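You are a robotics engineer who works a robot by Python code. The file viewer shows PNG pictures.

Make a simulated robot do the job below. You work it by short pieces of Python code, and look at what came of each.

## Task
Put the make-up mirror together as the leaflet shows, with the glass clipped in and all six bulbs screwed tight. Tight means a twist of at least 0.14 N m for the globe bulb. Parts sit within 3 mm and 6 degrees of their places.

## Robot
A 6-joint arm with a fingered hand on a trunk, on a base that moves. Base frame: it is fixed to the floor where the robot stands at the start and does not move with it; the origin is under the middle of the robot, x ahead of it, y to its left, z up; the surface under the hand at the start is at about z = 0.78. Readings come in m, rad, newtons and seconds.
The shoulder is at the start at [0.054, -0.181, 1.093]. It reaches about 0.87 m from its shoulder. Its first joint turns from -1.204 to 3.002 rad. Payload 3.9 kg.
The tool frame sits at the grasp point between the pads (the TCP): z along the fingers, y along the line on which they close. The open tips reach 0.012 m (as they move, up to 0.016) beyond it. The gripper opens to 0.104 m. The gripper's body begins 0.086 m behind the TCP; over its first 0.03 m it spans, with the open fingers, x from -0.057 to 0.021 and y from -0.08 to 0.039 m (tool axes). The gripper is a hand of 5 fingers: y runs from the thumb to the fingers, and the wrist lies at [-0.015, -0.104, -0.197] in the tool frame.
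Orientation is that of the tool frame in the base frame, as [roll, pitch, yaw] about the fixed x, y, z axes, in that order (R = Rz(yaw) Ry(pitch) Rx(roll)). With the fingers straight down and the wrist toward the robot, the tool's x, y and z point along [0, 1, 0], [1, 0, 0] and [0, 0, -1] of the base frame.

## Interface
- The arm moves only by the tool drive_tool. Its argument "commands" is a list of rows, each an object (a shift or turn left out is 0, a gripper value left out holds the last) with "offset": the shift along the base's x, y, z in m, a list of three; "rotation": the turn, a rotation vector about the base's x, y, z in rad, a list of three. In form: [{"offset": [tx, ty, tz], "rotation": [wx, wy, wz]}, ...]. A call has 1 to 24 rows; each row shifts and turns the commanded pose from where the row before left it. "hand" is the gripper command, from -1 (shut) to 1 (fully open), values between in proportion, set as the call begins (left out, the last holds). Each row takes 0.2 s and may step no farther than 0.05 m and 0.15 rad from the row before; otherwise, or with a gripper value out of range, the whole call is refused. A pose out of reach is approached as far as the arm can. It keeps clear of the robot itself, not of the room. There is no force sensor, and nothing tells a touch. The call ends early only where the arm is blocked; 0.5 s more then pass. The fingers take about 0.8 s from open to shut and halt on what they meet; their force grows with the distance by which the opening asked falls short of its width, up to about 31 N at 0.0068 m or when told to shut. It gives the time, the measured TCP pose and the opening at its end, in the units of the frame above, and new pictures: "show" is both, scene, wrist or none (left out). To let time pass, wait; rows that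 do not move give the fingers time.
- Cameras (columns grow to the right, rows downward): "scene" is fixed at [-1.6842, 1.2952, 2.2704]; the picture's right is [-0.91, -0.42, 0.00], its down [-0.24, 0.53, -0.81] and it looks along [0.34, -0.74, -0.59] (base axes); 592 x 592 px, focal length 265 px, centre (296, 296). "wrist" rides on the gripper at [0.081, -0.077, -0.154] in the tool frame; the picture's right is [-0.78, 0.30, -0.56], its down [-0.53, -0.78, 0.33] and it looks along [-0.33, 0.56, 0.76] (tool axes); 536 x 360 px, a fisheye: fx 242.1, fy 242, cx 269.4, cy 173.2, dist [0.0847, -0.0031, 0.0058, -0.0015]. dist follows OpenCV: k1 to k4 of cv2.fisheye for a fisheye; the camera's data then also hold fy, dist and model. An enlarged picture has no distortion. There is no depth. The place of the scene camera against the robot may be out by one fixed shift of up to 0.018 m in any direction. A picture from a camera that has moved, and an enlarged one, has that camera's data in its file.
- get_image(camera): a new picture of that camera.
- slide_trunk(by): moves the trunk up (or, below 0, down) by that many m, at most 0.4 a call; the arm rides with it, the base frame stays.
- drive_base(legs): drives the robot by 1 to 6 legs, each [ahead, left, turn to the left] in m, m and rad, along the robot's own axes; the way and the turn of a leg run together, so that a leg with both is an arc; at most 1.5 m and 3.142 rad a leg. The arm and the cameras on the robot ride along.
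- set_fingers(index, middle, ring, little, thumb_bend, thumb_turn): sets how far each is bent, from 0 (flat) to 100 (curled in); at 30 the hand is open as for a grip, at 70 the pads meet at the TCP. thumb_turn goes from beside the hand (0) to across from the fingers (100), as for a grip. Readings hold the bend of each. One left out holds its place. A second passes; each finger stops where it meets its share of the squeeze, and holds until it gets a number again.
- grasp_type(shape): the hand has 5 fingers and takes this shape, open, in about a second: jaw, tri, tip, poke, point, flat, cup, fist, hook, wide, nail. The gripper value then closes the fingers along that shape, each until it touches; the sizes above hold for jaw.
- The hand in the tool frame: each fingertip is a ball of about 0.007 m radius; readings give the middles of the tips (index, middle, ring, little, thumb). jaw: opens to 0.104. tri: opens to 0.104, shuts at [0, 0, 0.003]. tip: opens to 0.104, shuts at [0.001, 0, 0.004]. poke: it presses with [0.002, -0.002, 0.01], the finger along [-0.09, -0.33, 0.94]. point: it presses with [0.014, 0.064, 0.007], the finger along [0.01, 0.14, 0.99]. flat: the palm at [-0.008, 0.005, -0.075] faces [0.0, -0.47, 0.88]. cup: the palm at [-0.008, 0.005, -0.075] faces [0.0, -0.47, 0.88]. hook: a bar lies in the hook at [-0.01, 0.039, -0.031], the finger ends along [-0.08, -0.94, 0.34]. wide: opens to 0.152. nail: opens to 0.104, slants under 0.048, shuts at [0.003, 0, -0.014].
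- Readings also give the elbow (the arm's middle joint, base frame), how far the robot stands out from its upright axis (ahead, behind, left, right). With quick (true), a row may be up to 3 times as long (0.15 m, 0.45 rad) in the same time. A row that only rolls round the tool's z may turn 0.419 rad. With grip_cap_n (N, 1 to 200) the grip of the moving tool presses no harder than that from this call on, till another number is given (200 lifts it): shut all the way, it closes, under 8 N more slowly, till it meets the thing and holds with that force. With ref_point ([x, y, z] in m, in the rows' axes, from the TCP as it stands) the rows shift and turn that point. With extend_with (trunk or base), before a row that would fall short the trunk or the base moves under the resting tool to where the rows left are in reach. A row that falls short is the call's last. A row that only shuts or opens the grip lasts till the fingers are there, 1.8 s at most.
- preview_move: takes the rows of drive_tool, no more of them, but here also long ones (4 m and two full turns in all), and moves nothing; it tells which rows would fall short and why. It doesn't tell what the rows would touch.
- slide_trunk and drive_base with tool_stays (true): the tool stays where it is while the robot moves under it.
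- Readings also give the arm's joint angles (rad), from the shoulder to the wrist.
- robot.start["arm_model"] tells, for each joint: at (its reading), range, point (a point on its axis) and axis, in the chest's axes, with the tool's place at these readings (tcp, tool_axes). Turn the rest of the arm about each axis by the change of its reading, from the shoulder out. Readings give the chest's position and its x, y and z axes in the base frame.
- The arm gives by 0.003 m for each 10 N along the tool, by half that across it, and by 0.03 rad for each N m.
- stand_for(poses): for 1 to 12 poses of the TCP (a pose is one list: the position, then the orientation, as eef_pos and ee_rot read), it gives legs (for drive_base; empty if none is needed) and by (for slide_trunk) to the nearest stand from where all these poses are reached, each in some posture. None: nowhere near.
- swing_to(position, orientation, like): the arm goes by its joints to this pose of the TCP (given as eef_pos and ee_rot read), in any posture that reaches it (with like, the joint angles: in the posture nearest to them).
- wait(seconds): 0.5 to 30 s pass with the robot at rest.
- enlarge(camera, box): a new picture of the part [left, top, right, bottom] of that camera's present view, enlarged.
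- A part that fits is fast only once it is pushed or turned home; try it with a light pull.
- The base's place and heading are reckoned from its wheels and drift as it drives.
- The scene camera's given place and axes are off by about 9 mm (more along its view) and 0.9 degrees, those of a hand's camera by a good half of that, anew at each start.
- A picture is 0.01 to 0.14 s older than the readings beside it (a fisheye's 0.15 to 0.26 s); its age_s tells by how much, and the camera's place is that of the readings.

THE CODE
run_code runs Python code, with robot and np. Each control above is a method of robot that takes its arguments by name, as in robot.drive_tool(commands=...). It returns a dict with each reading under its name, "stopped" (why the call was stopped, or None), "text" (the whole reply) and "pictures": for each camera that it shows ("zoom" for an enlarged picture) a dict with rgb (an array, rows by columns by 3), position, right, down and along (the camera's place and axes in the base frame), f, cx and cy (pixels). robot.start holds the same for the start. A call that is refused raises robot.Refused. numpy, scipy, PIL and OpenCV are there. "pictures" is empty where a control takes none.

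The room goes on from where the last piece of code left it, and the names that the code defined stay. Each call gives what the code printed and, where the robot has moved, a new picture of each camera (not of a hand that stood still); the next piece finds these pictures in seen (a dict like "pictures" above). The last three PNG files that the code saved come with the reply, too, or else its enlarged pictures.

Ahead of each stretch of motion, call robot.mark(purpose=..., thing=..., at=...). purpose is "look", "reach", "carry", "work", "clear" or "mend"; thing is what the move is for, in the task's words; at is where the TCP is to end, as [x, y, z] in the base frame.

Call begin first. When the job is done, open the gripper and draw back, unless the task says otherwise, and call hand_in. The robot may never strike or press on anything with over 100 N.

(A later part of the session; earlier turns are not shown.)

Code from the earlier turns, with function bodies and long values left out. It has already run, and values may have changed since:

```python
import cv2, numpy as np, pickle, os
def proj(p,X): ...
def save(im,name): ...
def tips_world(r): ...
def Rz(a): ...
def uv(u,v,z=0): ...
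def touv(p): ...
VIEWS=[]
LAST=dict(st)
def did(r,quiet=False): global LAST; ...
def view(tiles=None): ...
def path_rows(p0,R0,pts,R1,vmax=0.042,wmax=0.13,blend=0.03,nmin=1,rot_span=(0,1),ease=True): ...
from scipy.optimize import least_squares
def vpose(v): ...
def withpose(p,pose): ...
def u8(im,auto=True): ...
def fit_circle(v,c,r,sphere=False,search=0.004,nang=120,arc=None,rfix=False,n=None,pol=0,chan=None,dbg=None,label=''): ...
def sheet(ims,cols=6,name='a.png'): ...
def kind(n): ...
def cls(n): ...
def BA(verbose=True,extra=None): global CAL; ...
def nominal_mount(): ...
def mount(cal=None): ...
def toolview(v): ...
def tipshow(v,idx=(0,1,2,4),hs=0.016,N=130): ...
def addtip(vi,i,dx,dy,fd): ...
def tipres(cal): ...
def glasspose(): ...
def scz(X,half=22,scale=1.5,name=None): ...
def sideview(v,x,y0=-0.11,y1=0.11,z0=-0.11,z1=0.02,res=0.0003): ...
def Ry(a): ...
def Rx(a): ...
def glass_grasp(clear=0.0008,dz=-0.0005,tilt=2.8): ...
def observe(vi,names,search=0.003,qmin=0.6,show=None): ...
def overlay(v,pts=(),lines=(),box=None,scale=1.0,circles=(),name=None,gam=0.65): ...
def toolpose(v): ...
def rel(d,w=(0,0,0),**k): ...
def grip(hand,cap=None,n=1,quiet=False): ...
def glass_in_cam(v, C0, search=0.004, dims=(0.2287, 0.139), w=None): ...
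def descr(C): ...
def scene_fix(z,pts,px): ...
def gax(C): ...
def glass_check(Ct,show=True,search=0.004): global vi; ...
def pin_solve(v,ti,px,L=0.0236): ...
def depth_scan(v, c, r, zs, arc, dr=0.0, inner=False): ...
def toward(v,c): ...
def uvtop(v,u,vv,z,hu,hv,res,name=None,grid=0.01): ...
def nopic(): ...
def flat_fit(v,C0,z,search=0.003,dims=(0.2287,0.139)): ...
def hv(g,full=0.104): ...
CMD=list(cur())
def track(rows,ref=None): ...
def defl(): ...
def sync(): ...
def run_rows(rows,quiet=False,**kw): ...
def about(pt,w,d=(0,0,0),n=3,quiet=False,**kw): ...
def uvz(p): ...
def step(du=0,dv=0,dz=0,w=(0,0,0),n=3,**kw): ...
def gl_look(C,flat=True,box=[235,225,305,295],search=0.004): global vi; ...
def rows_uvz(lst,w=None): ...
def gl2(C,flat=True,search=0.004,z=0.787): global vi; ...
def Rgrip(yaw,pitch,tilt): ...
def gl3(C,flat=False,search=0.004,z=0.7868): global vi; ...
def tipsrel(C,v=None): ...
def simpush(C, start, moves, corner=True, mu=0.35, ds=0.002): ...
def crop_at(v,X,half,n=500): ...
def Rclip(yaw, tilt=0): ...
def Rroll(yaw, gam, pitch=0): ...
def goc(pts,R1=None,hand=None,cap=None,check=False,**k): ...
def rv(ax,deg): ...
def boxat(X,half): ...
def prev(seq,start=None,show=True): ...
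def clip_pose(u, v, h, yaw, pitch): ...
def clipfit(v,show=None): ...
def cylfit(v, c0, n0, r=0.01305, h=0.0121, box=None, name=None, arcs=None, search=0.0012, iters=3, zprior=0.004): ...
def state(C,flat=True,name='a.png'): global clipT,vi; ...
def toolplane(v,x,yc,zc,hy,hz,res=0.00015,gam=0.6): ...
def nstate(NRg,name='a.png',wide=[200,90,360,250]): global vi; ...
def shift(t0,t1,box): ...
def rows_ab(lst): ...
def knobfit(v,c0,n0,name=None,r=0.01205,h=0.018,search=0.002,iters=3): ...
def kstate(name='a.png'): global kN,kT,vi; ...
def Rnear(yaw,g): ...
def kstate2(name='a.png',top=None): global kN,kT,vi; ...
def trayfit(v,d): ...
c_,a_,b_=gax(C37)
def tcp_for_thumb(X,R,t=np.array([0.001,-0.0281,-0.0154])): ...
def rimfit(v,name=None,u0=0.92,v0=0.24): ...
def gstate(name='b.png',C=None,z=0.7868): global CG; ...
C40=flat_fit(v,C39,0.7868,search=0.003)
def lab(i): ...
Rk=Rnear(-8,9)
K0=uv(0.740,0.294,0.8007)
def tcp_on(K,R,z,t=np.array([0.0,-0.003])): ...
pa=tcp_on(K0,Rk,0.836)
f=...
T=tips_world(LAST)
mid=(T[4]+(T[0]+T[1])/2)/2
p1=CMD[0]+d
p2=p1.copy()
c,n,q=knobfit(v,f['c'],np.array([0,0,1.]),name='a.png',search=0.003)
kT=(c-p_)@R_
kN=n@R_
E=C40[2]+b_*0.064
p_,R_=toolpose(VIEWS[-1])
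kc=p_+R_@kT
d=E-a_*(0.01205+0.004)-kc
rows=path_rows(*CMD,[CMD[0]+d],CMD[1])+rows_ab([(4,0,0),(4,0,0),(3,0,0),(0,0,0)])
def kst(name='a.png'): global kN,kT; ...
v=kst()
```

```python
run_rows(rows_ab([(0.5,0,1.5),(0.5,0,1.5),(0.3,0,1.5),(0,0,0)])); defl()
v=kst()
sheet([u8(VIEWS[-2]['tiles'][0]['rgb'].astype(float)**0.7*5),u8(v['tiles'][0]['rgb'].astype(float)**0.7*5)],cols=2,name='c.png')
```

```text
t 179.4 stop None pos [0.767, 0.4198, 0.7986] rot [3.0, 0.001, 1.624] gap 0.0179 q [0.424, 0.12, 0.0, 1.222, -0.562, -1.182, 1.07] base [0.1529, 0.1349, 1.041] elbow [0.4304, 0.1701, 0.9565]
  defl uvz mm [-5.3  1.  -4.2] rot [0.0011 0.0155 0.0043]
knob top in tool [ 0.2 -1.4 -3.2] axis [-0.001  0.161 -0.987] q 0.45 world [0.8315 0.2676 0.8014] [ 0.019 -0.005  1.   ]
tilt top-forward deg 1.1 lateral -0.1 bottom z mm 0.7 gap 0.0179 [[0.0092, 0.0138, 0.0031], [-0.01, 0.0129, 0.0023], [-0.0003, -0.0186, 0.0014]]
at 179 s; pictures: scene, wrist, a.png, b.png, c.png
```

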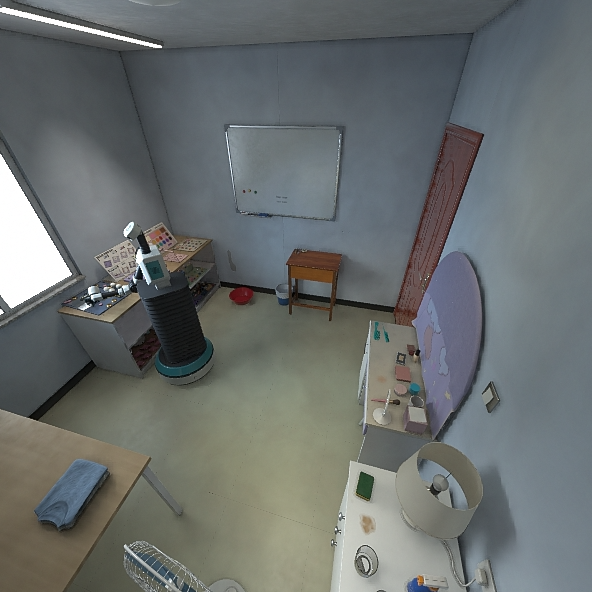

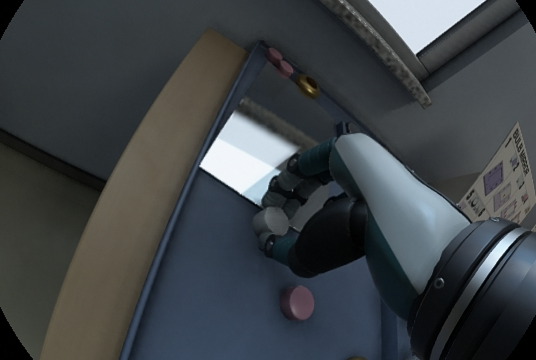

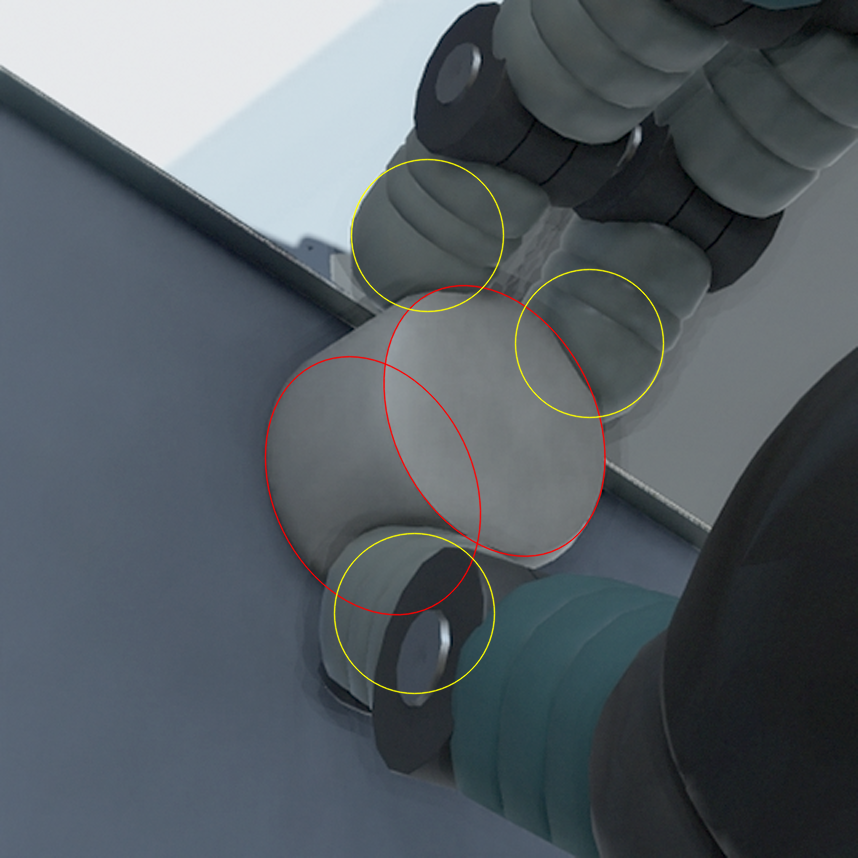

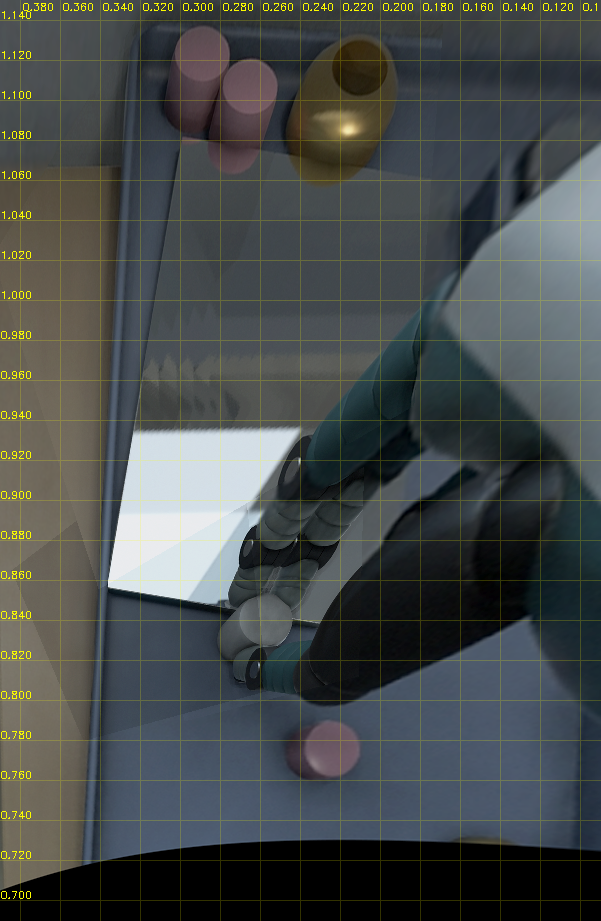

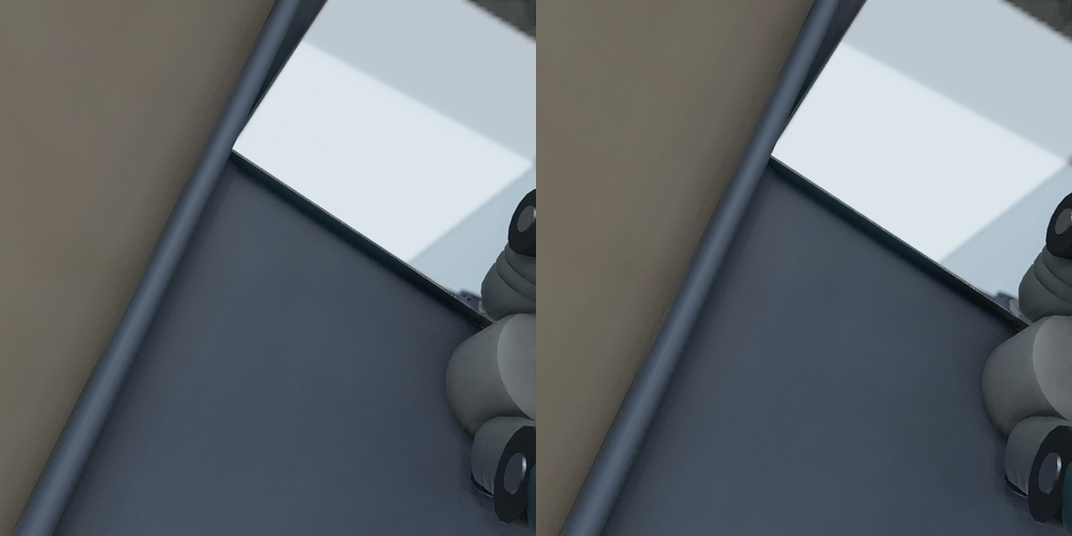

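```python
run_rows(rows_ab([(0.2,0,1.5),(0.2,0,1.5),(0.1,0,1.5),(0,0,0)])); defl()
v=kst()
sheet([u8(VIEWS[-2]['tiles'][0]['rgb'].astype(float)**0.7*5),u8(v['tiles'][0]['rgb'].astype(float)**0.7*5)],cols=2,name='c.png')
```

```text
t 180.5 stop None pos [0.7685, 0.4195, 0.8027] rot [2.999, 0.001, 1.621] gap 0.0177 q [0.426, 0.124, 0.0, 1.236, -0.557, -1.196, 1.059] base [0.1529, 0.135, 1.041] elbow [0.4294, 0.1724, 0.9584]
  defl uvz mm [-4.4  0.5 -4.6] rot [0.001  0.0145 0.0013]
knob top in tool [ 1.5 -1.8 -2.8] axis [ 0.029  0.148 -0.989] q 0.58 world [0.8326 0.2682 0.807 ] [0.01  0.03  0.999]
tilt top-forward deg 0.3 lateral 1.8 bottom z mm 6.3 gap 0.0177 [[0.0084, 0.0146, 0.0029], [-0.0095, 0.013, 0.0021], [0.0027, -0.0187, 0.0026]]
at 181 s; pictures: scene, wrist, a.png, b.png, c.png
```

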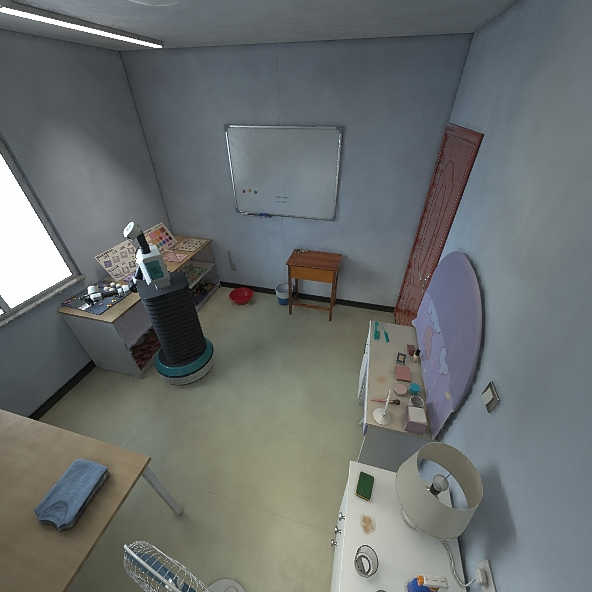

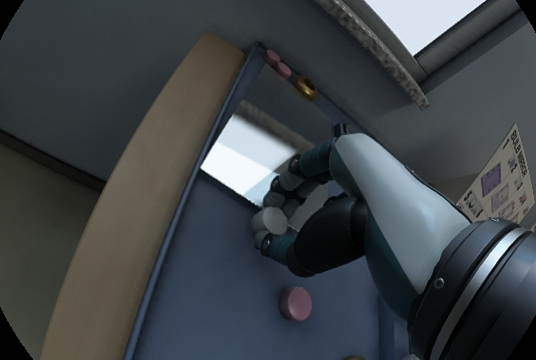

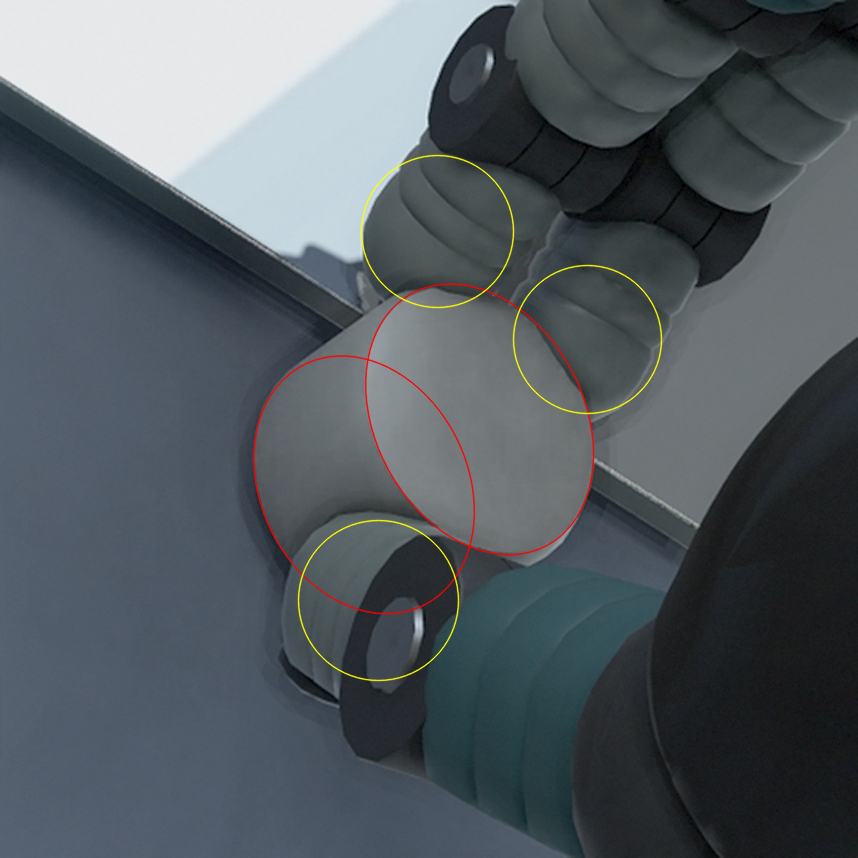

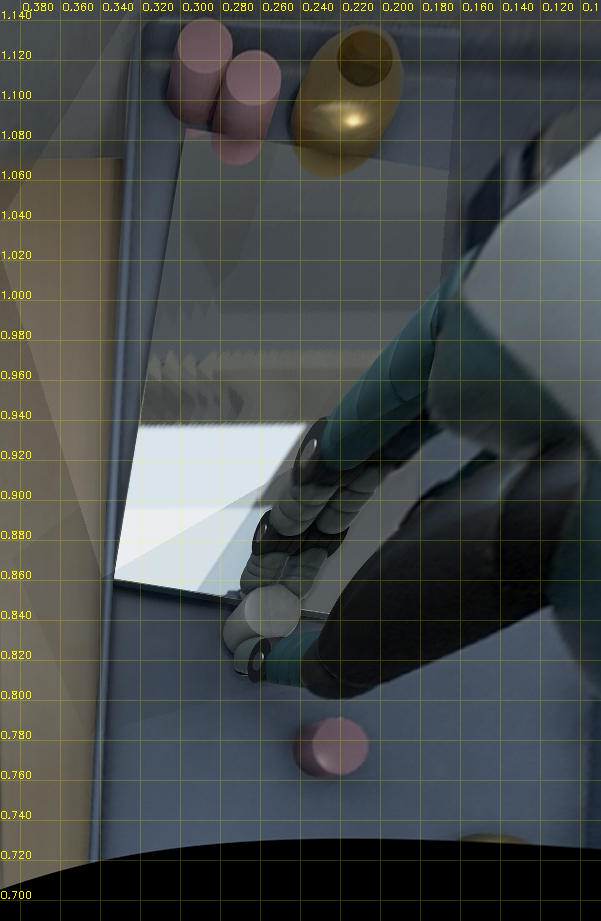

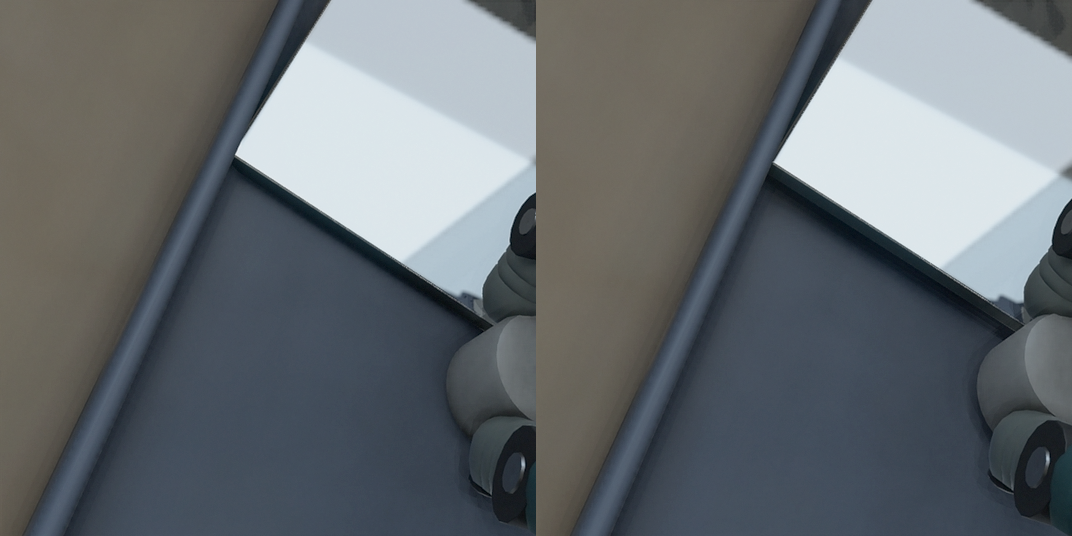

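```python
run_rows(rows_ab([(0.4,-0.5,3),(0.5,-0.5,4),(0.5,0,3),(0.3,0,1.5)])); defl()
v=kst()
sheet([u8(VIEWS[-2]['tiles'][0]['rgb'].astype(float)**0.7*5),u8(v['tiles'][0]['rgb'].astype(float)**0.7*5)],cols=2,name='c.png')
```

```text
t 181.8 stop None pos [0.7716, 0.4182, 0.8171] rot [2.995, -0.002, 1.625] gap 0.0157 q [0.433, 0.129, 0.0, 1.269, -0.545, -1.223, 1.038] base [0.1529, 0.135, 1.041] elbow [0.4323, 0.171, 0.9603]
  defl uvz mm [-3.1 -0.  -1.7] rot [0.0034 0.0101 0.0053]
knob top in tool [ 0.1  0.4 -1.2] axis [-0.013  0.249 -0.968] q 0.38 world [0.8376 0.2653 0.8181] [ 0.102 -0.028  0.994]
tilt top-forward deg 6.1 lateral -0.6 bottom z mm 17.5 gap 0.0157 [[0.0073, 0.0125, 0.0034], [-0.0082, 0.0139, 0.0036], [-0.0023, -0.0143, 0.0009]]
at 182 s; pictures: scene, wrist, a.png, b.png, c.png
```

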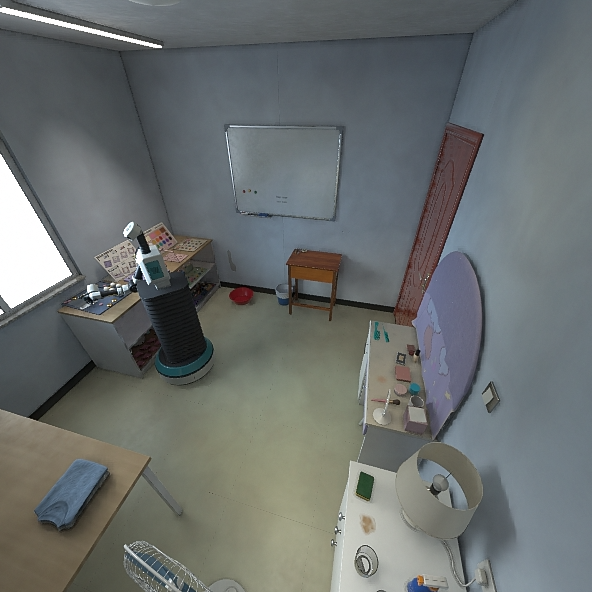

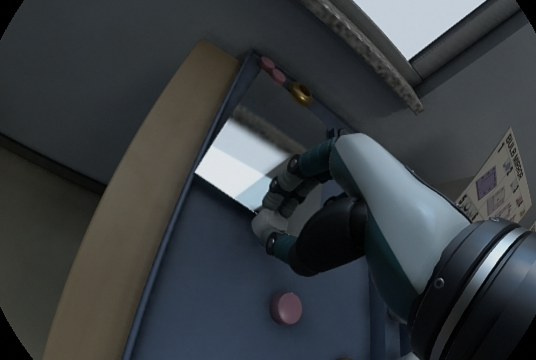

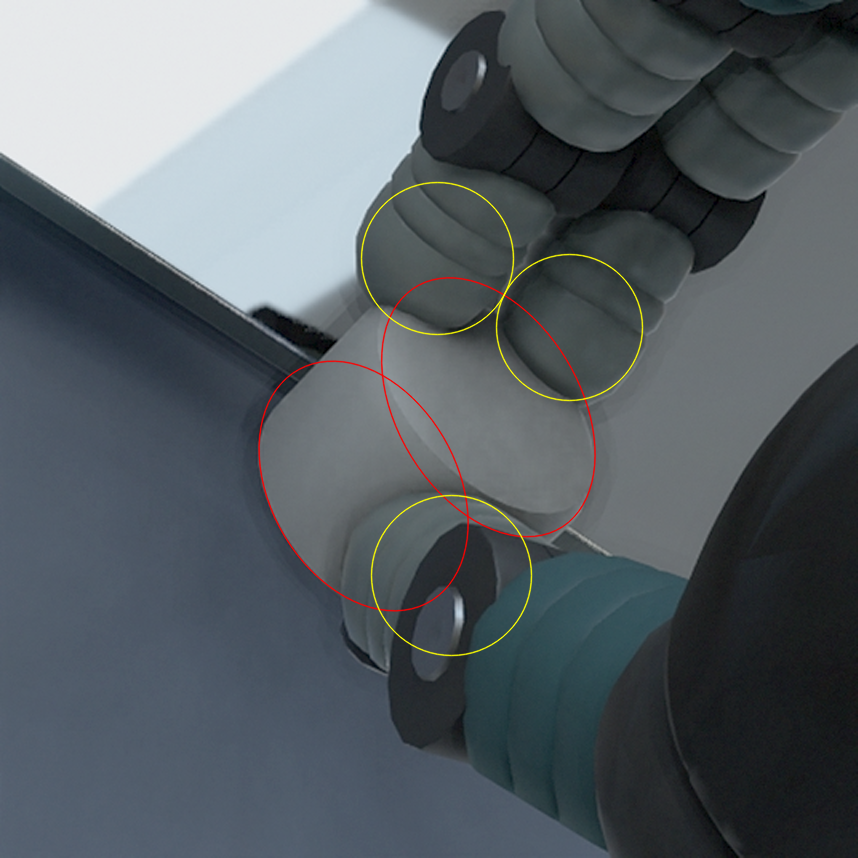

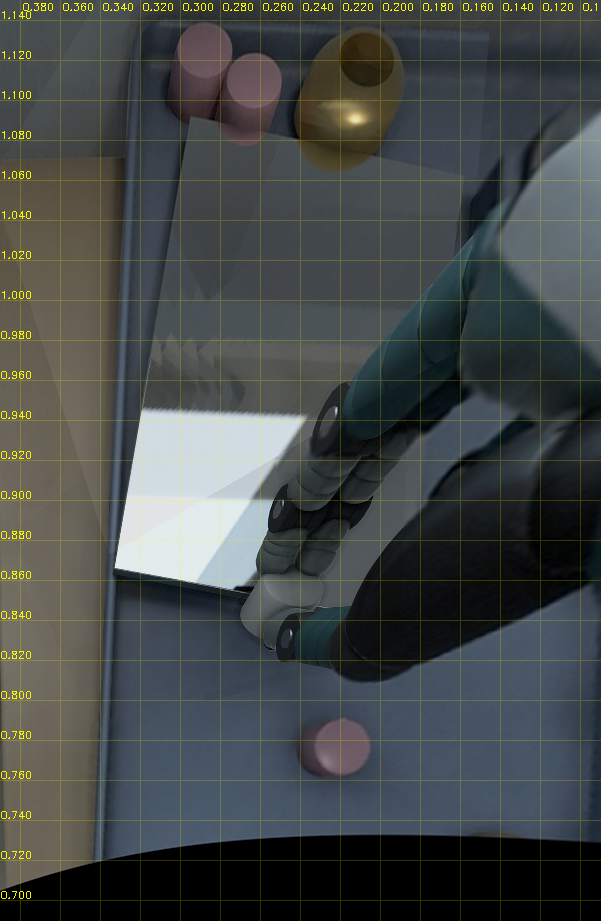

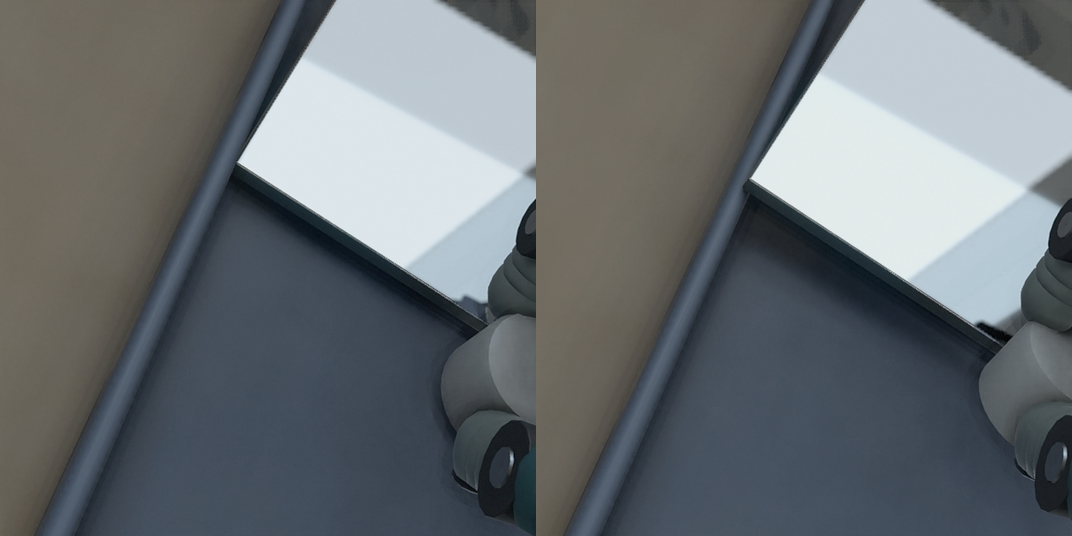

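```python
rows=rows_ab([(0.3,3,1.5),(0.5,6,1),(0.5,6,0),(0.4,4,-1)])
for r_ in rows: r_['rotation']=[float(x) for x in b_*np.radians(-1.5)]
run_rows(rows,ref_point=[float(x) for x in a_*0.008+[0,0,-0.018]]); defl()
v=view([[150,130,275,255],[200,40,325,165],[225,175,315,265]])
rimfit(v,'b.png')
sheet([u8(v['tiles'][0]['rgb'].astype(float)**0.7*5),u8(v['tiles'][2]['rgb'].astype(float)**0.6*9)],cols=2,name='c.png')
```

```text
t 183.1 stop None pos [0.7714, 0.44, 0.8219] rot [2.888, 0.003, 1.623] gap 0.0138 q [0.452, 0.08, 0.0, 1.19, -0.716, -1.138, 1.127] base [0.1528, 0.135, 1.041] elbow [0.4222, 0.1848, 0.961]
  defl uvz mm [-2.3  2.7  2.5] rot [0.0012 0.0081 0.0035]
at 183 s; pictures: scene, wrist, b.png, c.png
```

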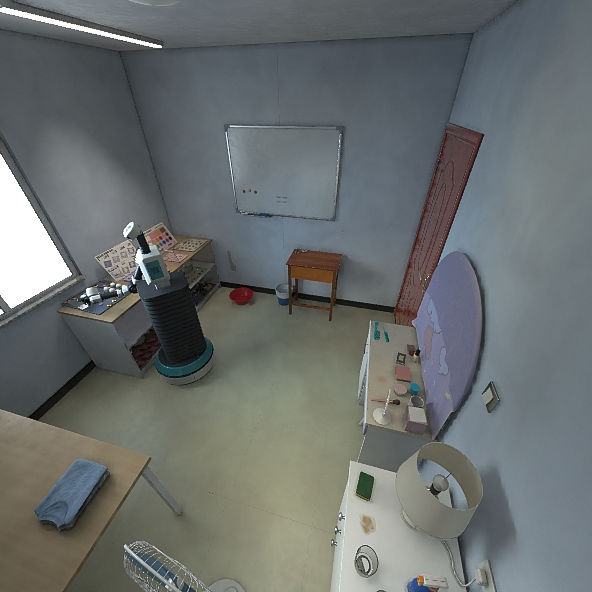

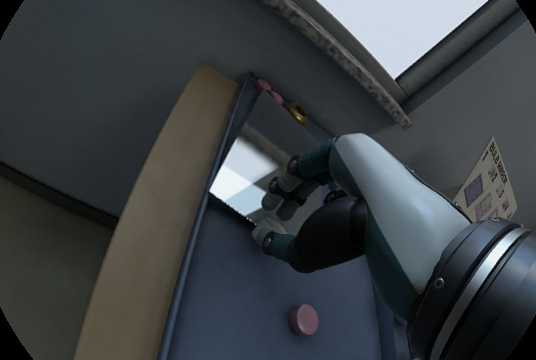

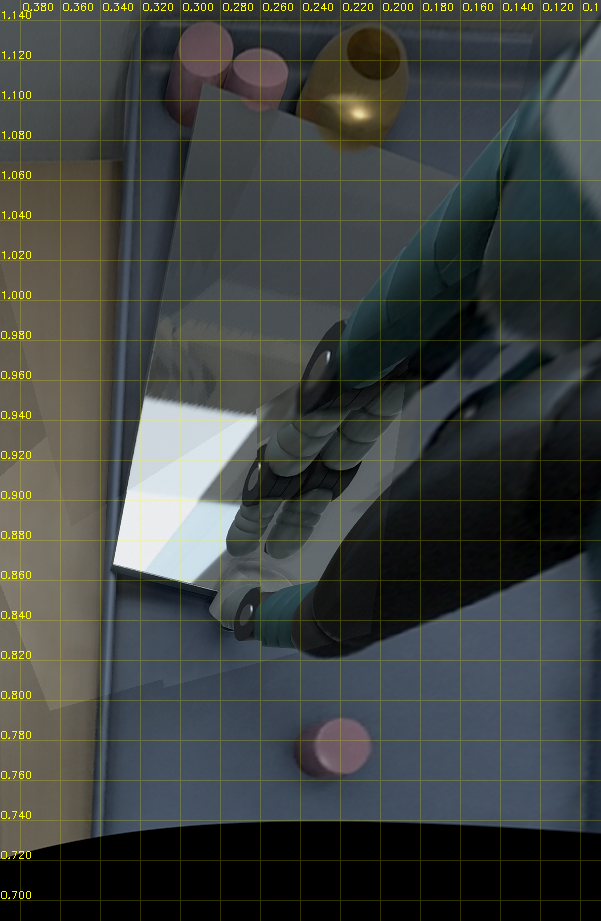

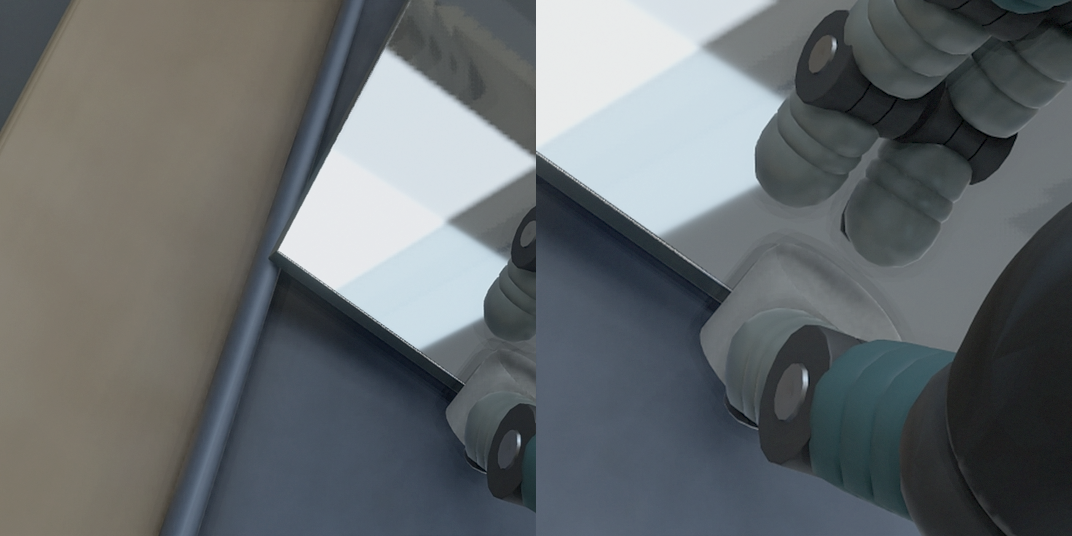

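```python
did(robot.wait(seconds=0.5)); defl()
v=view([[150,130,275,255],[200,40,325,165],[225,175,315,265],[185,170,235,220],[280,230,400,350]])
rimfit(v,'b.png')
sheet([u8(v['tiles'][3]['rgb'].astype(float)**0.7*5),u8(v['tiles'][2]['rgb'].astype(float)**0.6*9)],cols=2,name='c.png')
z=scz(uv(0.92,0.27,0.79),half=20,scale=1.5,name='a.png')
print(np.array([uvz(t) for t in tips_world(LAST)]).round(4))
```

```text
t 184.0 stop None pos [0.7727, 0.4397, 0.8203] rot [2.887, 0.002, 1.619] gap 0.015 q [0.45, 0.082, 0.0, 1.189, -0.717, -1.134, 1.131] base [0.1529, 0.135, 1.041] elbow [0.4197, 0.1843, 0.9607]
  defl uvz mm [-1.   2.1  0.9] rot [ 0.0021  0.0069 -0.0005]
[[0.8571 0.2945 0.8198]
 [0.8532 0.2761 0.8197]
 [0.8184 0.2648 0.8713]
 [0.8131 0.2546 0.8782]
 [0.8259 0.2895 0.8137]]
at 184 s; pictures: scene, wrist, b.png, c.png, a.png
```

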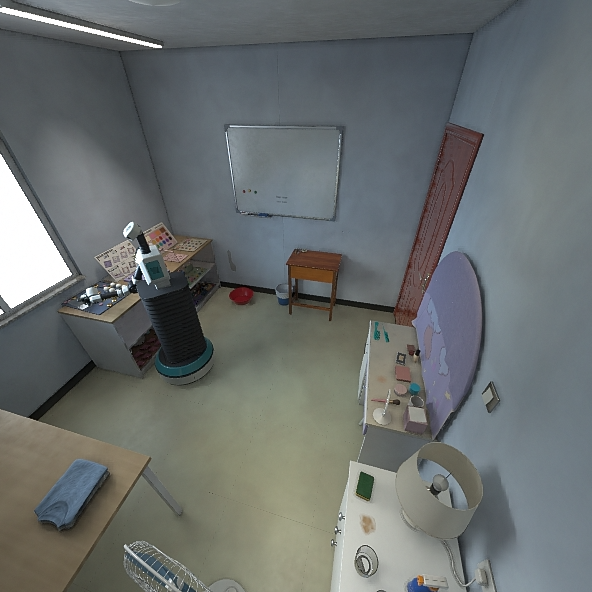

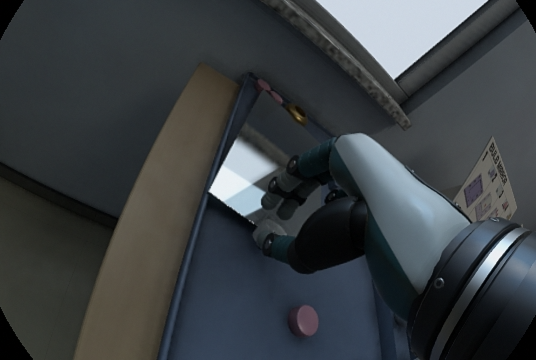

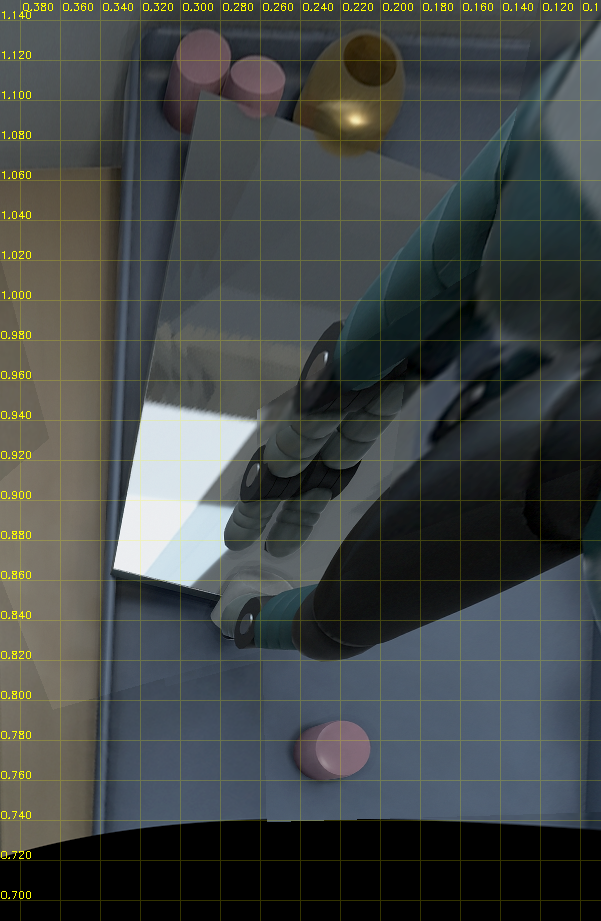

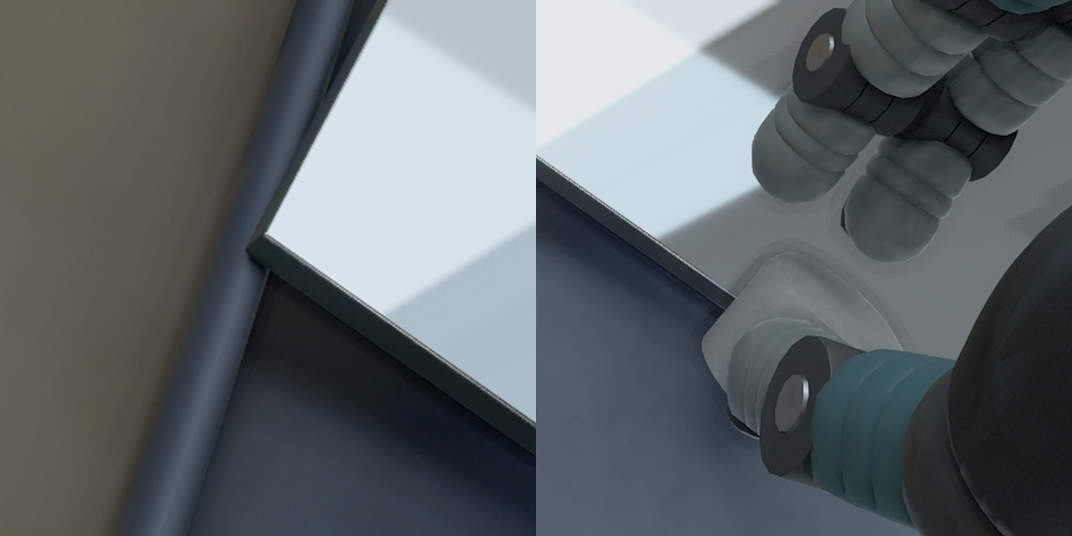

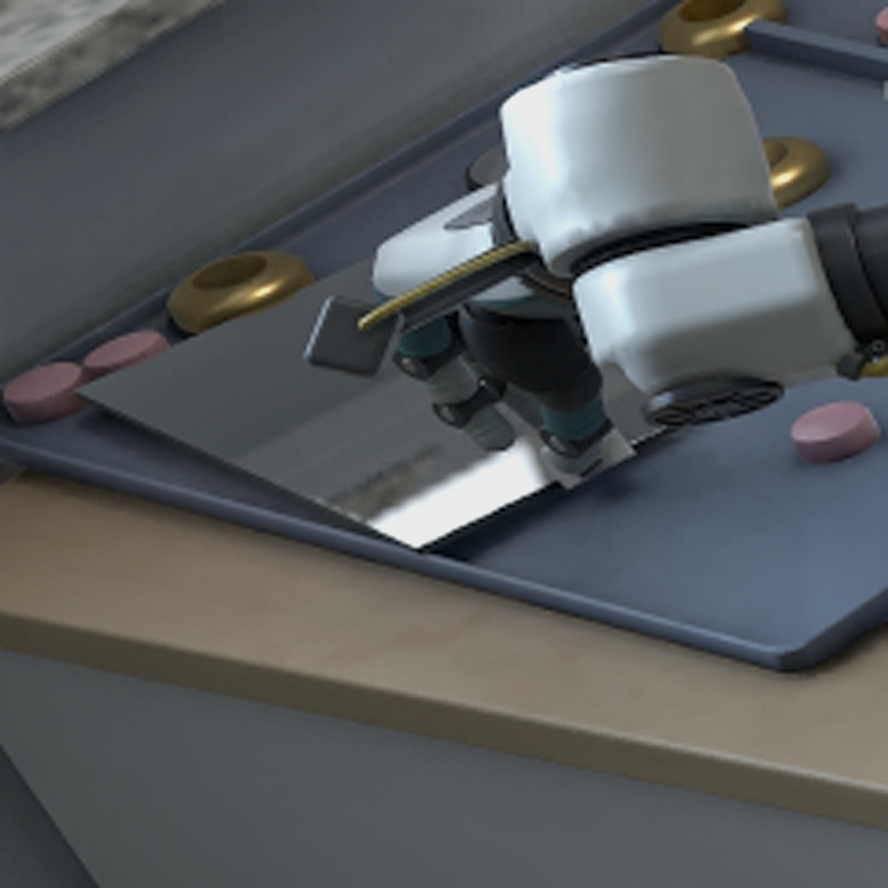

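```python
v=VIEWS[-1]
C0_=C40.copy(); C0_[:,2]=[0.7968,0.7868,0.7868,0.7968]
cc=C0_.mean(0); C0_=cc+(C0_-cc)@Rz(np.radians(-0.5)).T+uv(0.002,-0.002,0)
C41=glass_in_cam(v,C0_,search=0.006); print(np.array([uvz(c) for c in C41]).round(4)); descr(C41)
t=v['tiles'][2]; z=withpose(t,vpose(v))
im=cv2.resize(u8(np.clip(t['rgb'].astype(float)-25,0,None)**0.8*7),None,fx=1.8,fy=1.8,interpolation=cv2.INTER_CUBIC)
for x in range(0,960,100): cv2.line(im,(x,0),(x,8),(255,255,0),1); cv2.putText(im,str(x),(x,20),0,0.4,(255,255,0),1); cv2.line(im,(0,x),(8,x),(255,255,0),1); cv2.putText(im,str(x),(10,x+4),0,0.4,(255,255,0),1)
save(im,'a.png')
zz=scz(uv(0.84,0.285,0.80),half=8,scale=1.3,name='c.png')
```

```text
edges q [0.3, 0.34, 0.56, 1.0] res [ 0.3  3.  -5.2  1.9  0.4  1.2  1.8 -3.9]
[[1.0803 0.2976 0.7982]
 [1.0558 0.1612 0.787 ]
 [0.8307 0.2014 0.7894]
 [0.8551 0.3378 0.8006]]
c [0.8918 0.4241 0.7938] yaw 0.67 pitch -0.60 roll 4.60
at 184 s; pictures: a.png, c.png
```

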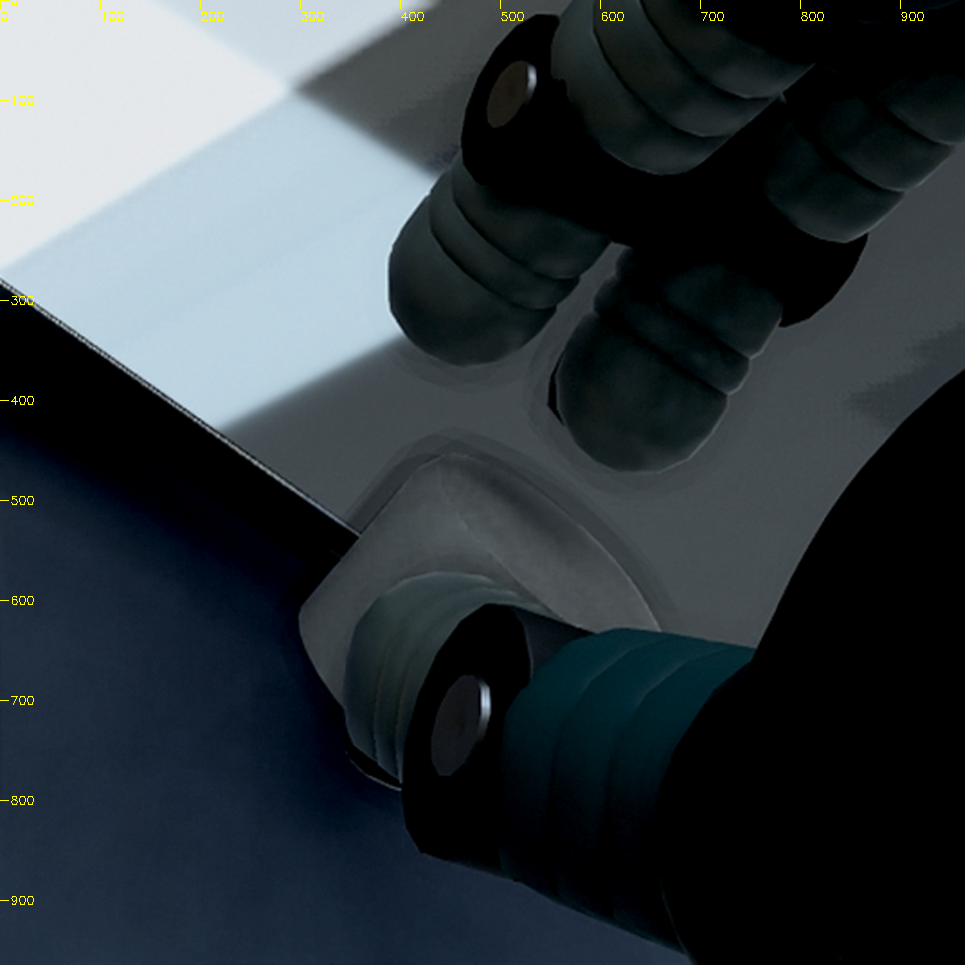

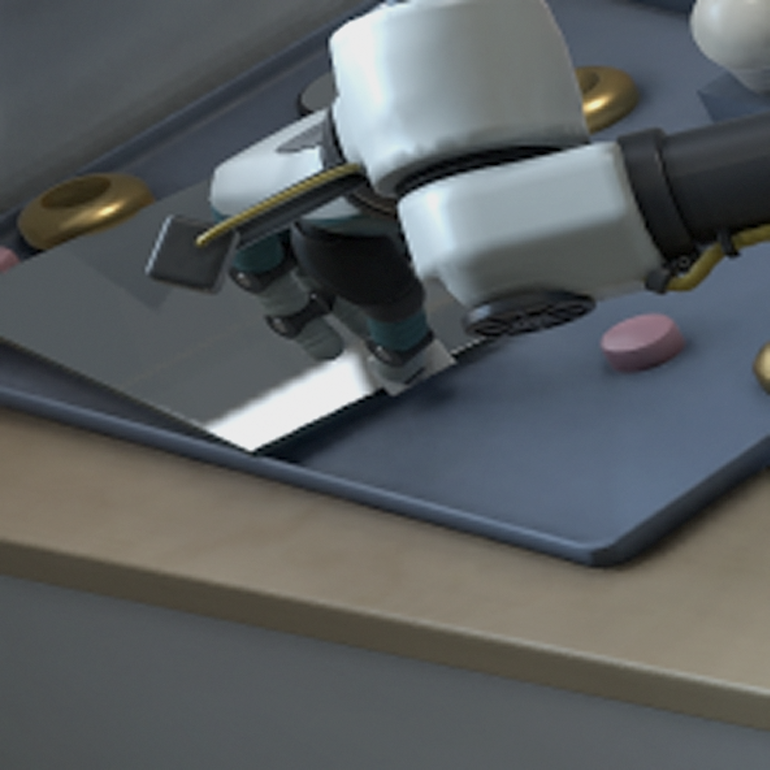

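```python
top=np.array([(447,453),(500,470),(560,510),(615,565),(660,628),(440,475),(465,525),(510,580)])/1.8
bot=np.array([(299,615),(305,650),(325,690),(345,715)])/1.8
A=np.linspace(0,2*np.pi,720)
def circ(c,n,r=0.01205):
    e1=np.cross(n,[0,1,0.]); e1/=np.linalg.norm(e1); e2=np.cross(n,e1); return c+r*(np.cos(A)[:,None]*e1+np.sin(A)[:,None]*e2)
def nn(x): n=np.array([0,0,1.])*np.cos(x[3])+a_*np.sin(x[3])+b_*x[4]; return n/np.linalg.norm(n)
def res(x):
    n=nn(x); c=x[:3]; o=[]
    for P_,dz in((top,0.009),(bot,-0.009)):
        q=proj(z,circ(c+n*dz,n)); o+=list(np.linalg.norm(P_[:,None]-q[None],axis=2).min(1))
    return np.array(o)
for t0 in(0.6,1.0,1.3):
    s=least_squares(res,np.r_[uv(0.84,0.285,0.808),t0,0],x_scale=[.001]*3+[.05]*2,diff_step=None,method='trf',loss='soft_l1')
    c=s.x[:3]; n=nn(s.x); print(uvz(c).round(4),'tilt',np.degrees(s.x[3]).round(1),'lat',s.x[4].round(2),s.fun.round(1))
_,ga,gb=gax(C41); E0=C41[2]; rel_=c-E0; print('knob centre rel. top near edge: a %.1f b %.1f n %.1f'%(rel_@ga*1000,rel_@gb*1000,rel_@np.cross(ga,gb)*1000))
T=tips_world(LAST)
for k in(0,1,4): r_=T[k]-E0; print(k,(np.array([r_@ga,r_@gb,r_@np.cross(ga,gb)])*1000).round(1))
im2=im.copy()
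for dz in(0.009,-0.009): cv2.polylines(im2,[np.round(proj(z,circ(c+n*dz,n))*1.8*16).astype(np.int32)],False,(255,0,0),1,cv2.LINE_AA,4)
save(im2,'a.png')
```

```text
[0.8398 0.2746 0.7991] tilt 29.6 lat -0.03 [0.1 1.3 0.2 0.1 1.9 0.5 0.1 1.2 2.7 0.  0.  0.9]
[0.8396 0.2747 0.7992] tilt 29.4 lat -0.03 [0.1 1.5 0.1 0.  2.  0.2 0.1 1.  2.5 0.1 0.3 1.1]
[0.8342 0.28   0.8057] tilt 59.7 lat -0.31 [0.6 1.1 0.1 0.4 0.6 0.2 0.4 0.4 0.2 3.2 0.4 0.9]
knob centre rel. top near edge: a -10.5 b 79.0 n 9.9
0 [ 9.3 98.4 22.7]
1 [ 8.7 79.6 24.1]
4 [-20.4  87.5  17.1]
at 184 s; pictures: a.png
```

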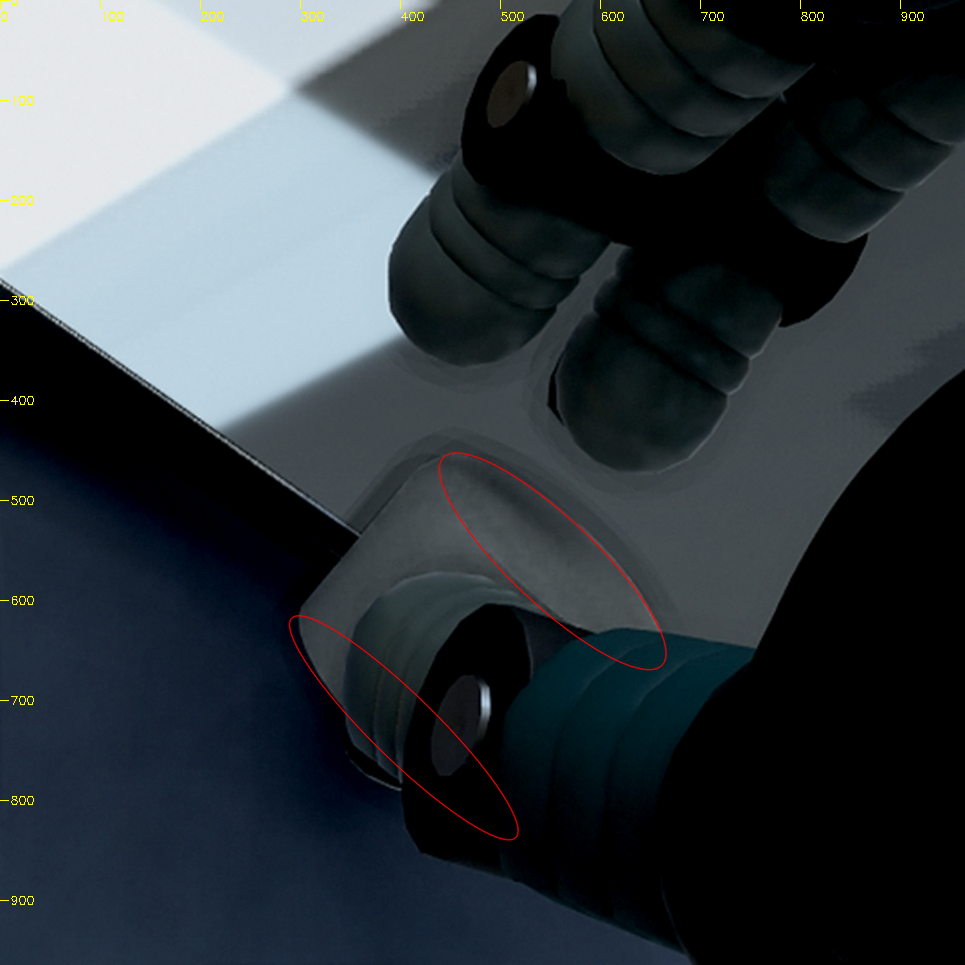

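```python
robot.mark(purpose='clear',thing='dimmer knob (let down on the tray)',at=[float(x) for x in CMD[0]-a_*0.006-[0,0,0.008]])
run_rows(rows_ab([(-1,0,-2),(-2,0,-3),(-2,0,-2),(-1,0,-1)])); defl()
grip(hv(0.04),200,n=2)
v=view([[150,130,275,255],[200,40,325,165],[215,175,325,285],[185,170,235,220]])
rimfit(v,'b.png')
sheet([u8(v['tiles'][3]['rgb'].astype(float)**0.7*5),u8(v['tiles'][2]['rgb'].astype(float)**0.6*9)],cols=2,name='c.png')
print(np.array([uvz(t) for t in tips_world(LAST)]).round(4))
```

```text
t 185.2 stop None pos [0.7673, 0.4382, 0.813] rot [2.886, 0.002, 1.623] gap 0.012 q [0.435, 0.072, 0.0, 1.185, -0.735, -1.122, 1.148] base [0.1529, 0.135, 1.041] elbow [0.4188, 0.1826, 0.9551]
  defl uvz mm [-0.7  0.7  1.6] rot [0.0019 0.006  0.0035]
t 186.2 stop None pos [0.7677, 0.438, 0.8114] rot [2.882, 0.003, 1.622] gap 0.0402 q [0.435, 0.072, 0.0, 1.182, -0.74, -1.119, 1.152] base [0.1529, 0.135, 1.041] elbow [0.4188, 0.1826, 0.9551]
  tips [[0.0093, 0.0274, 0.0037], [-0.009, 0.0265, 0.0045], [-0.0254, -0.0062, -0.0543], [-0.0363, -0.0081, -0.0619], [0.0002, -0.0278, 0.0033]] [55.0, 54.0, 95.0, 96.0, 55.0, 100.0]
[[0.8646 0.2919 0.8148]
 [0.8615 0.2738 0.8139]
 [0.813  0.2641 0.8624]
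 [0.8077 0.2538 0.8693]
 [0.8104 0.2901 0.8011]]
at 186 s; pictures: scene, wrist, b.png, c.png
```

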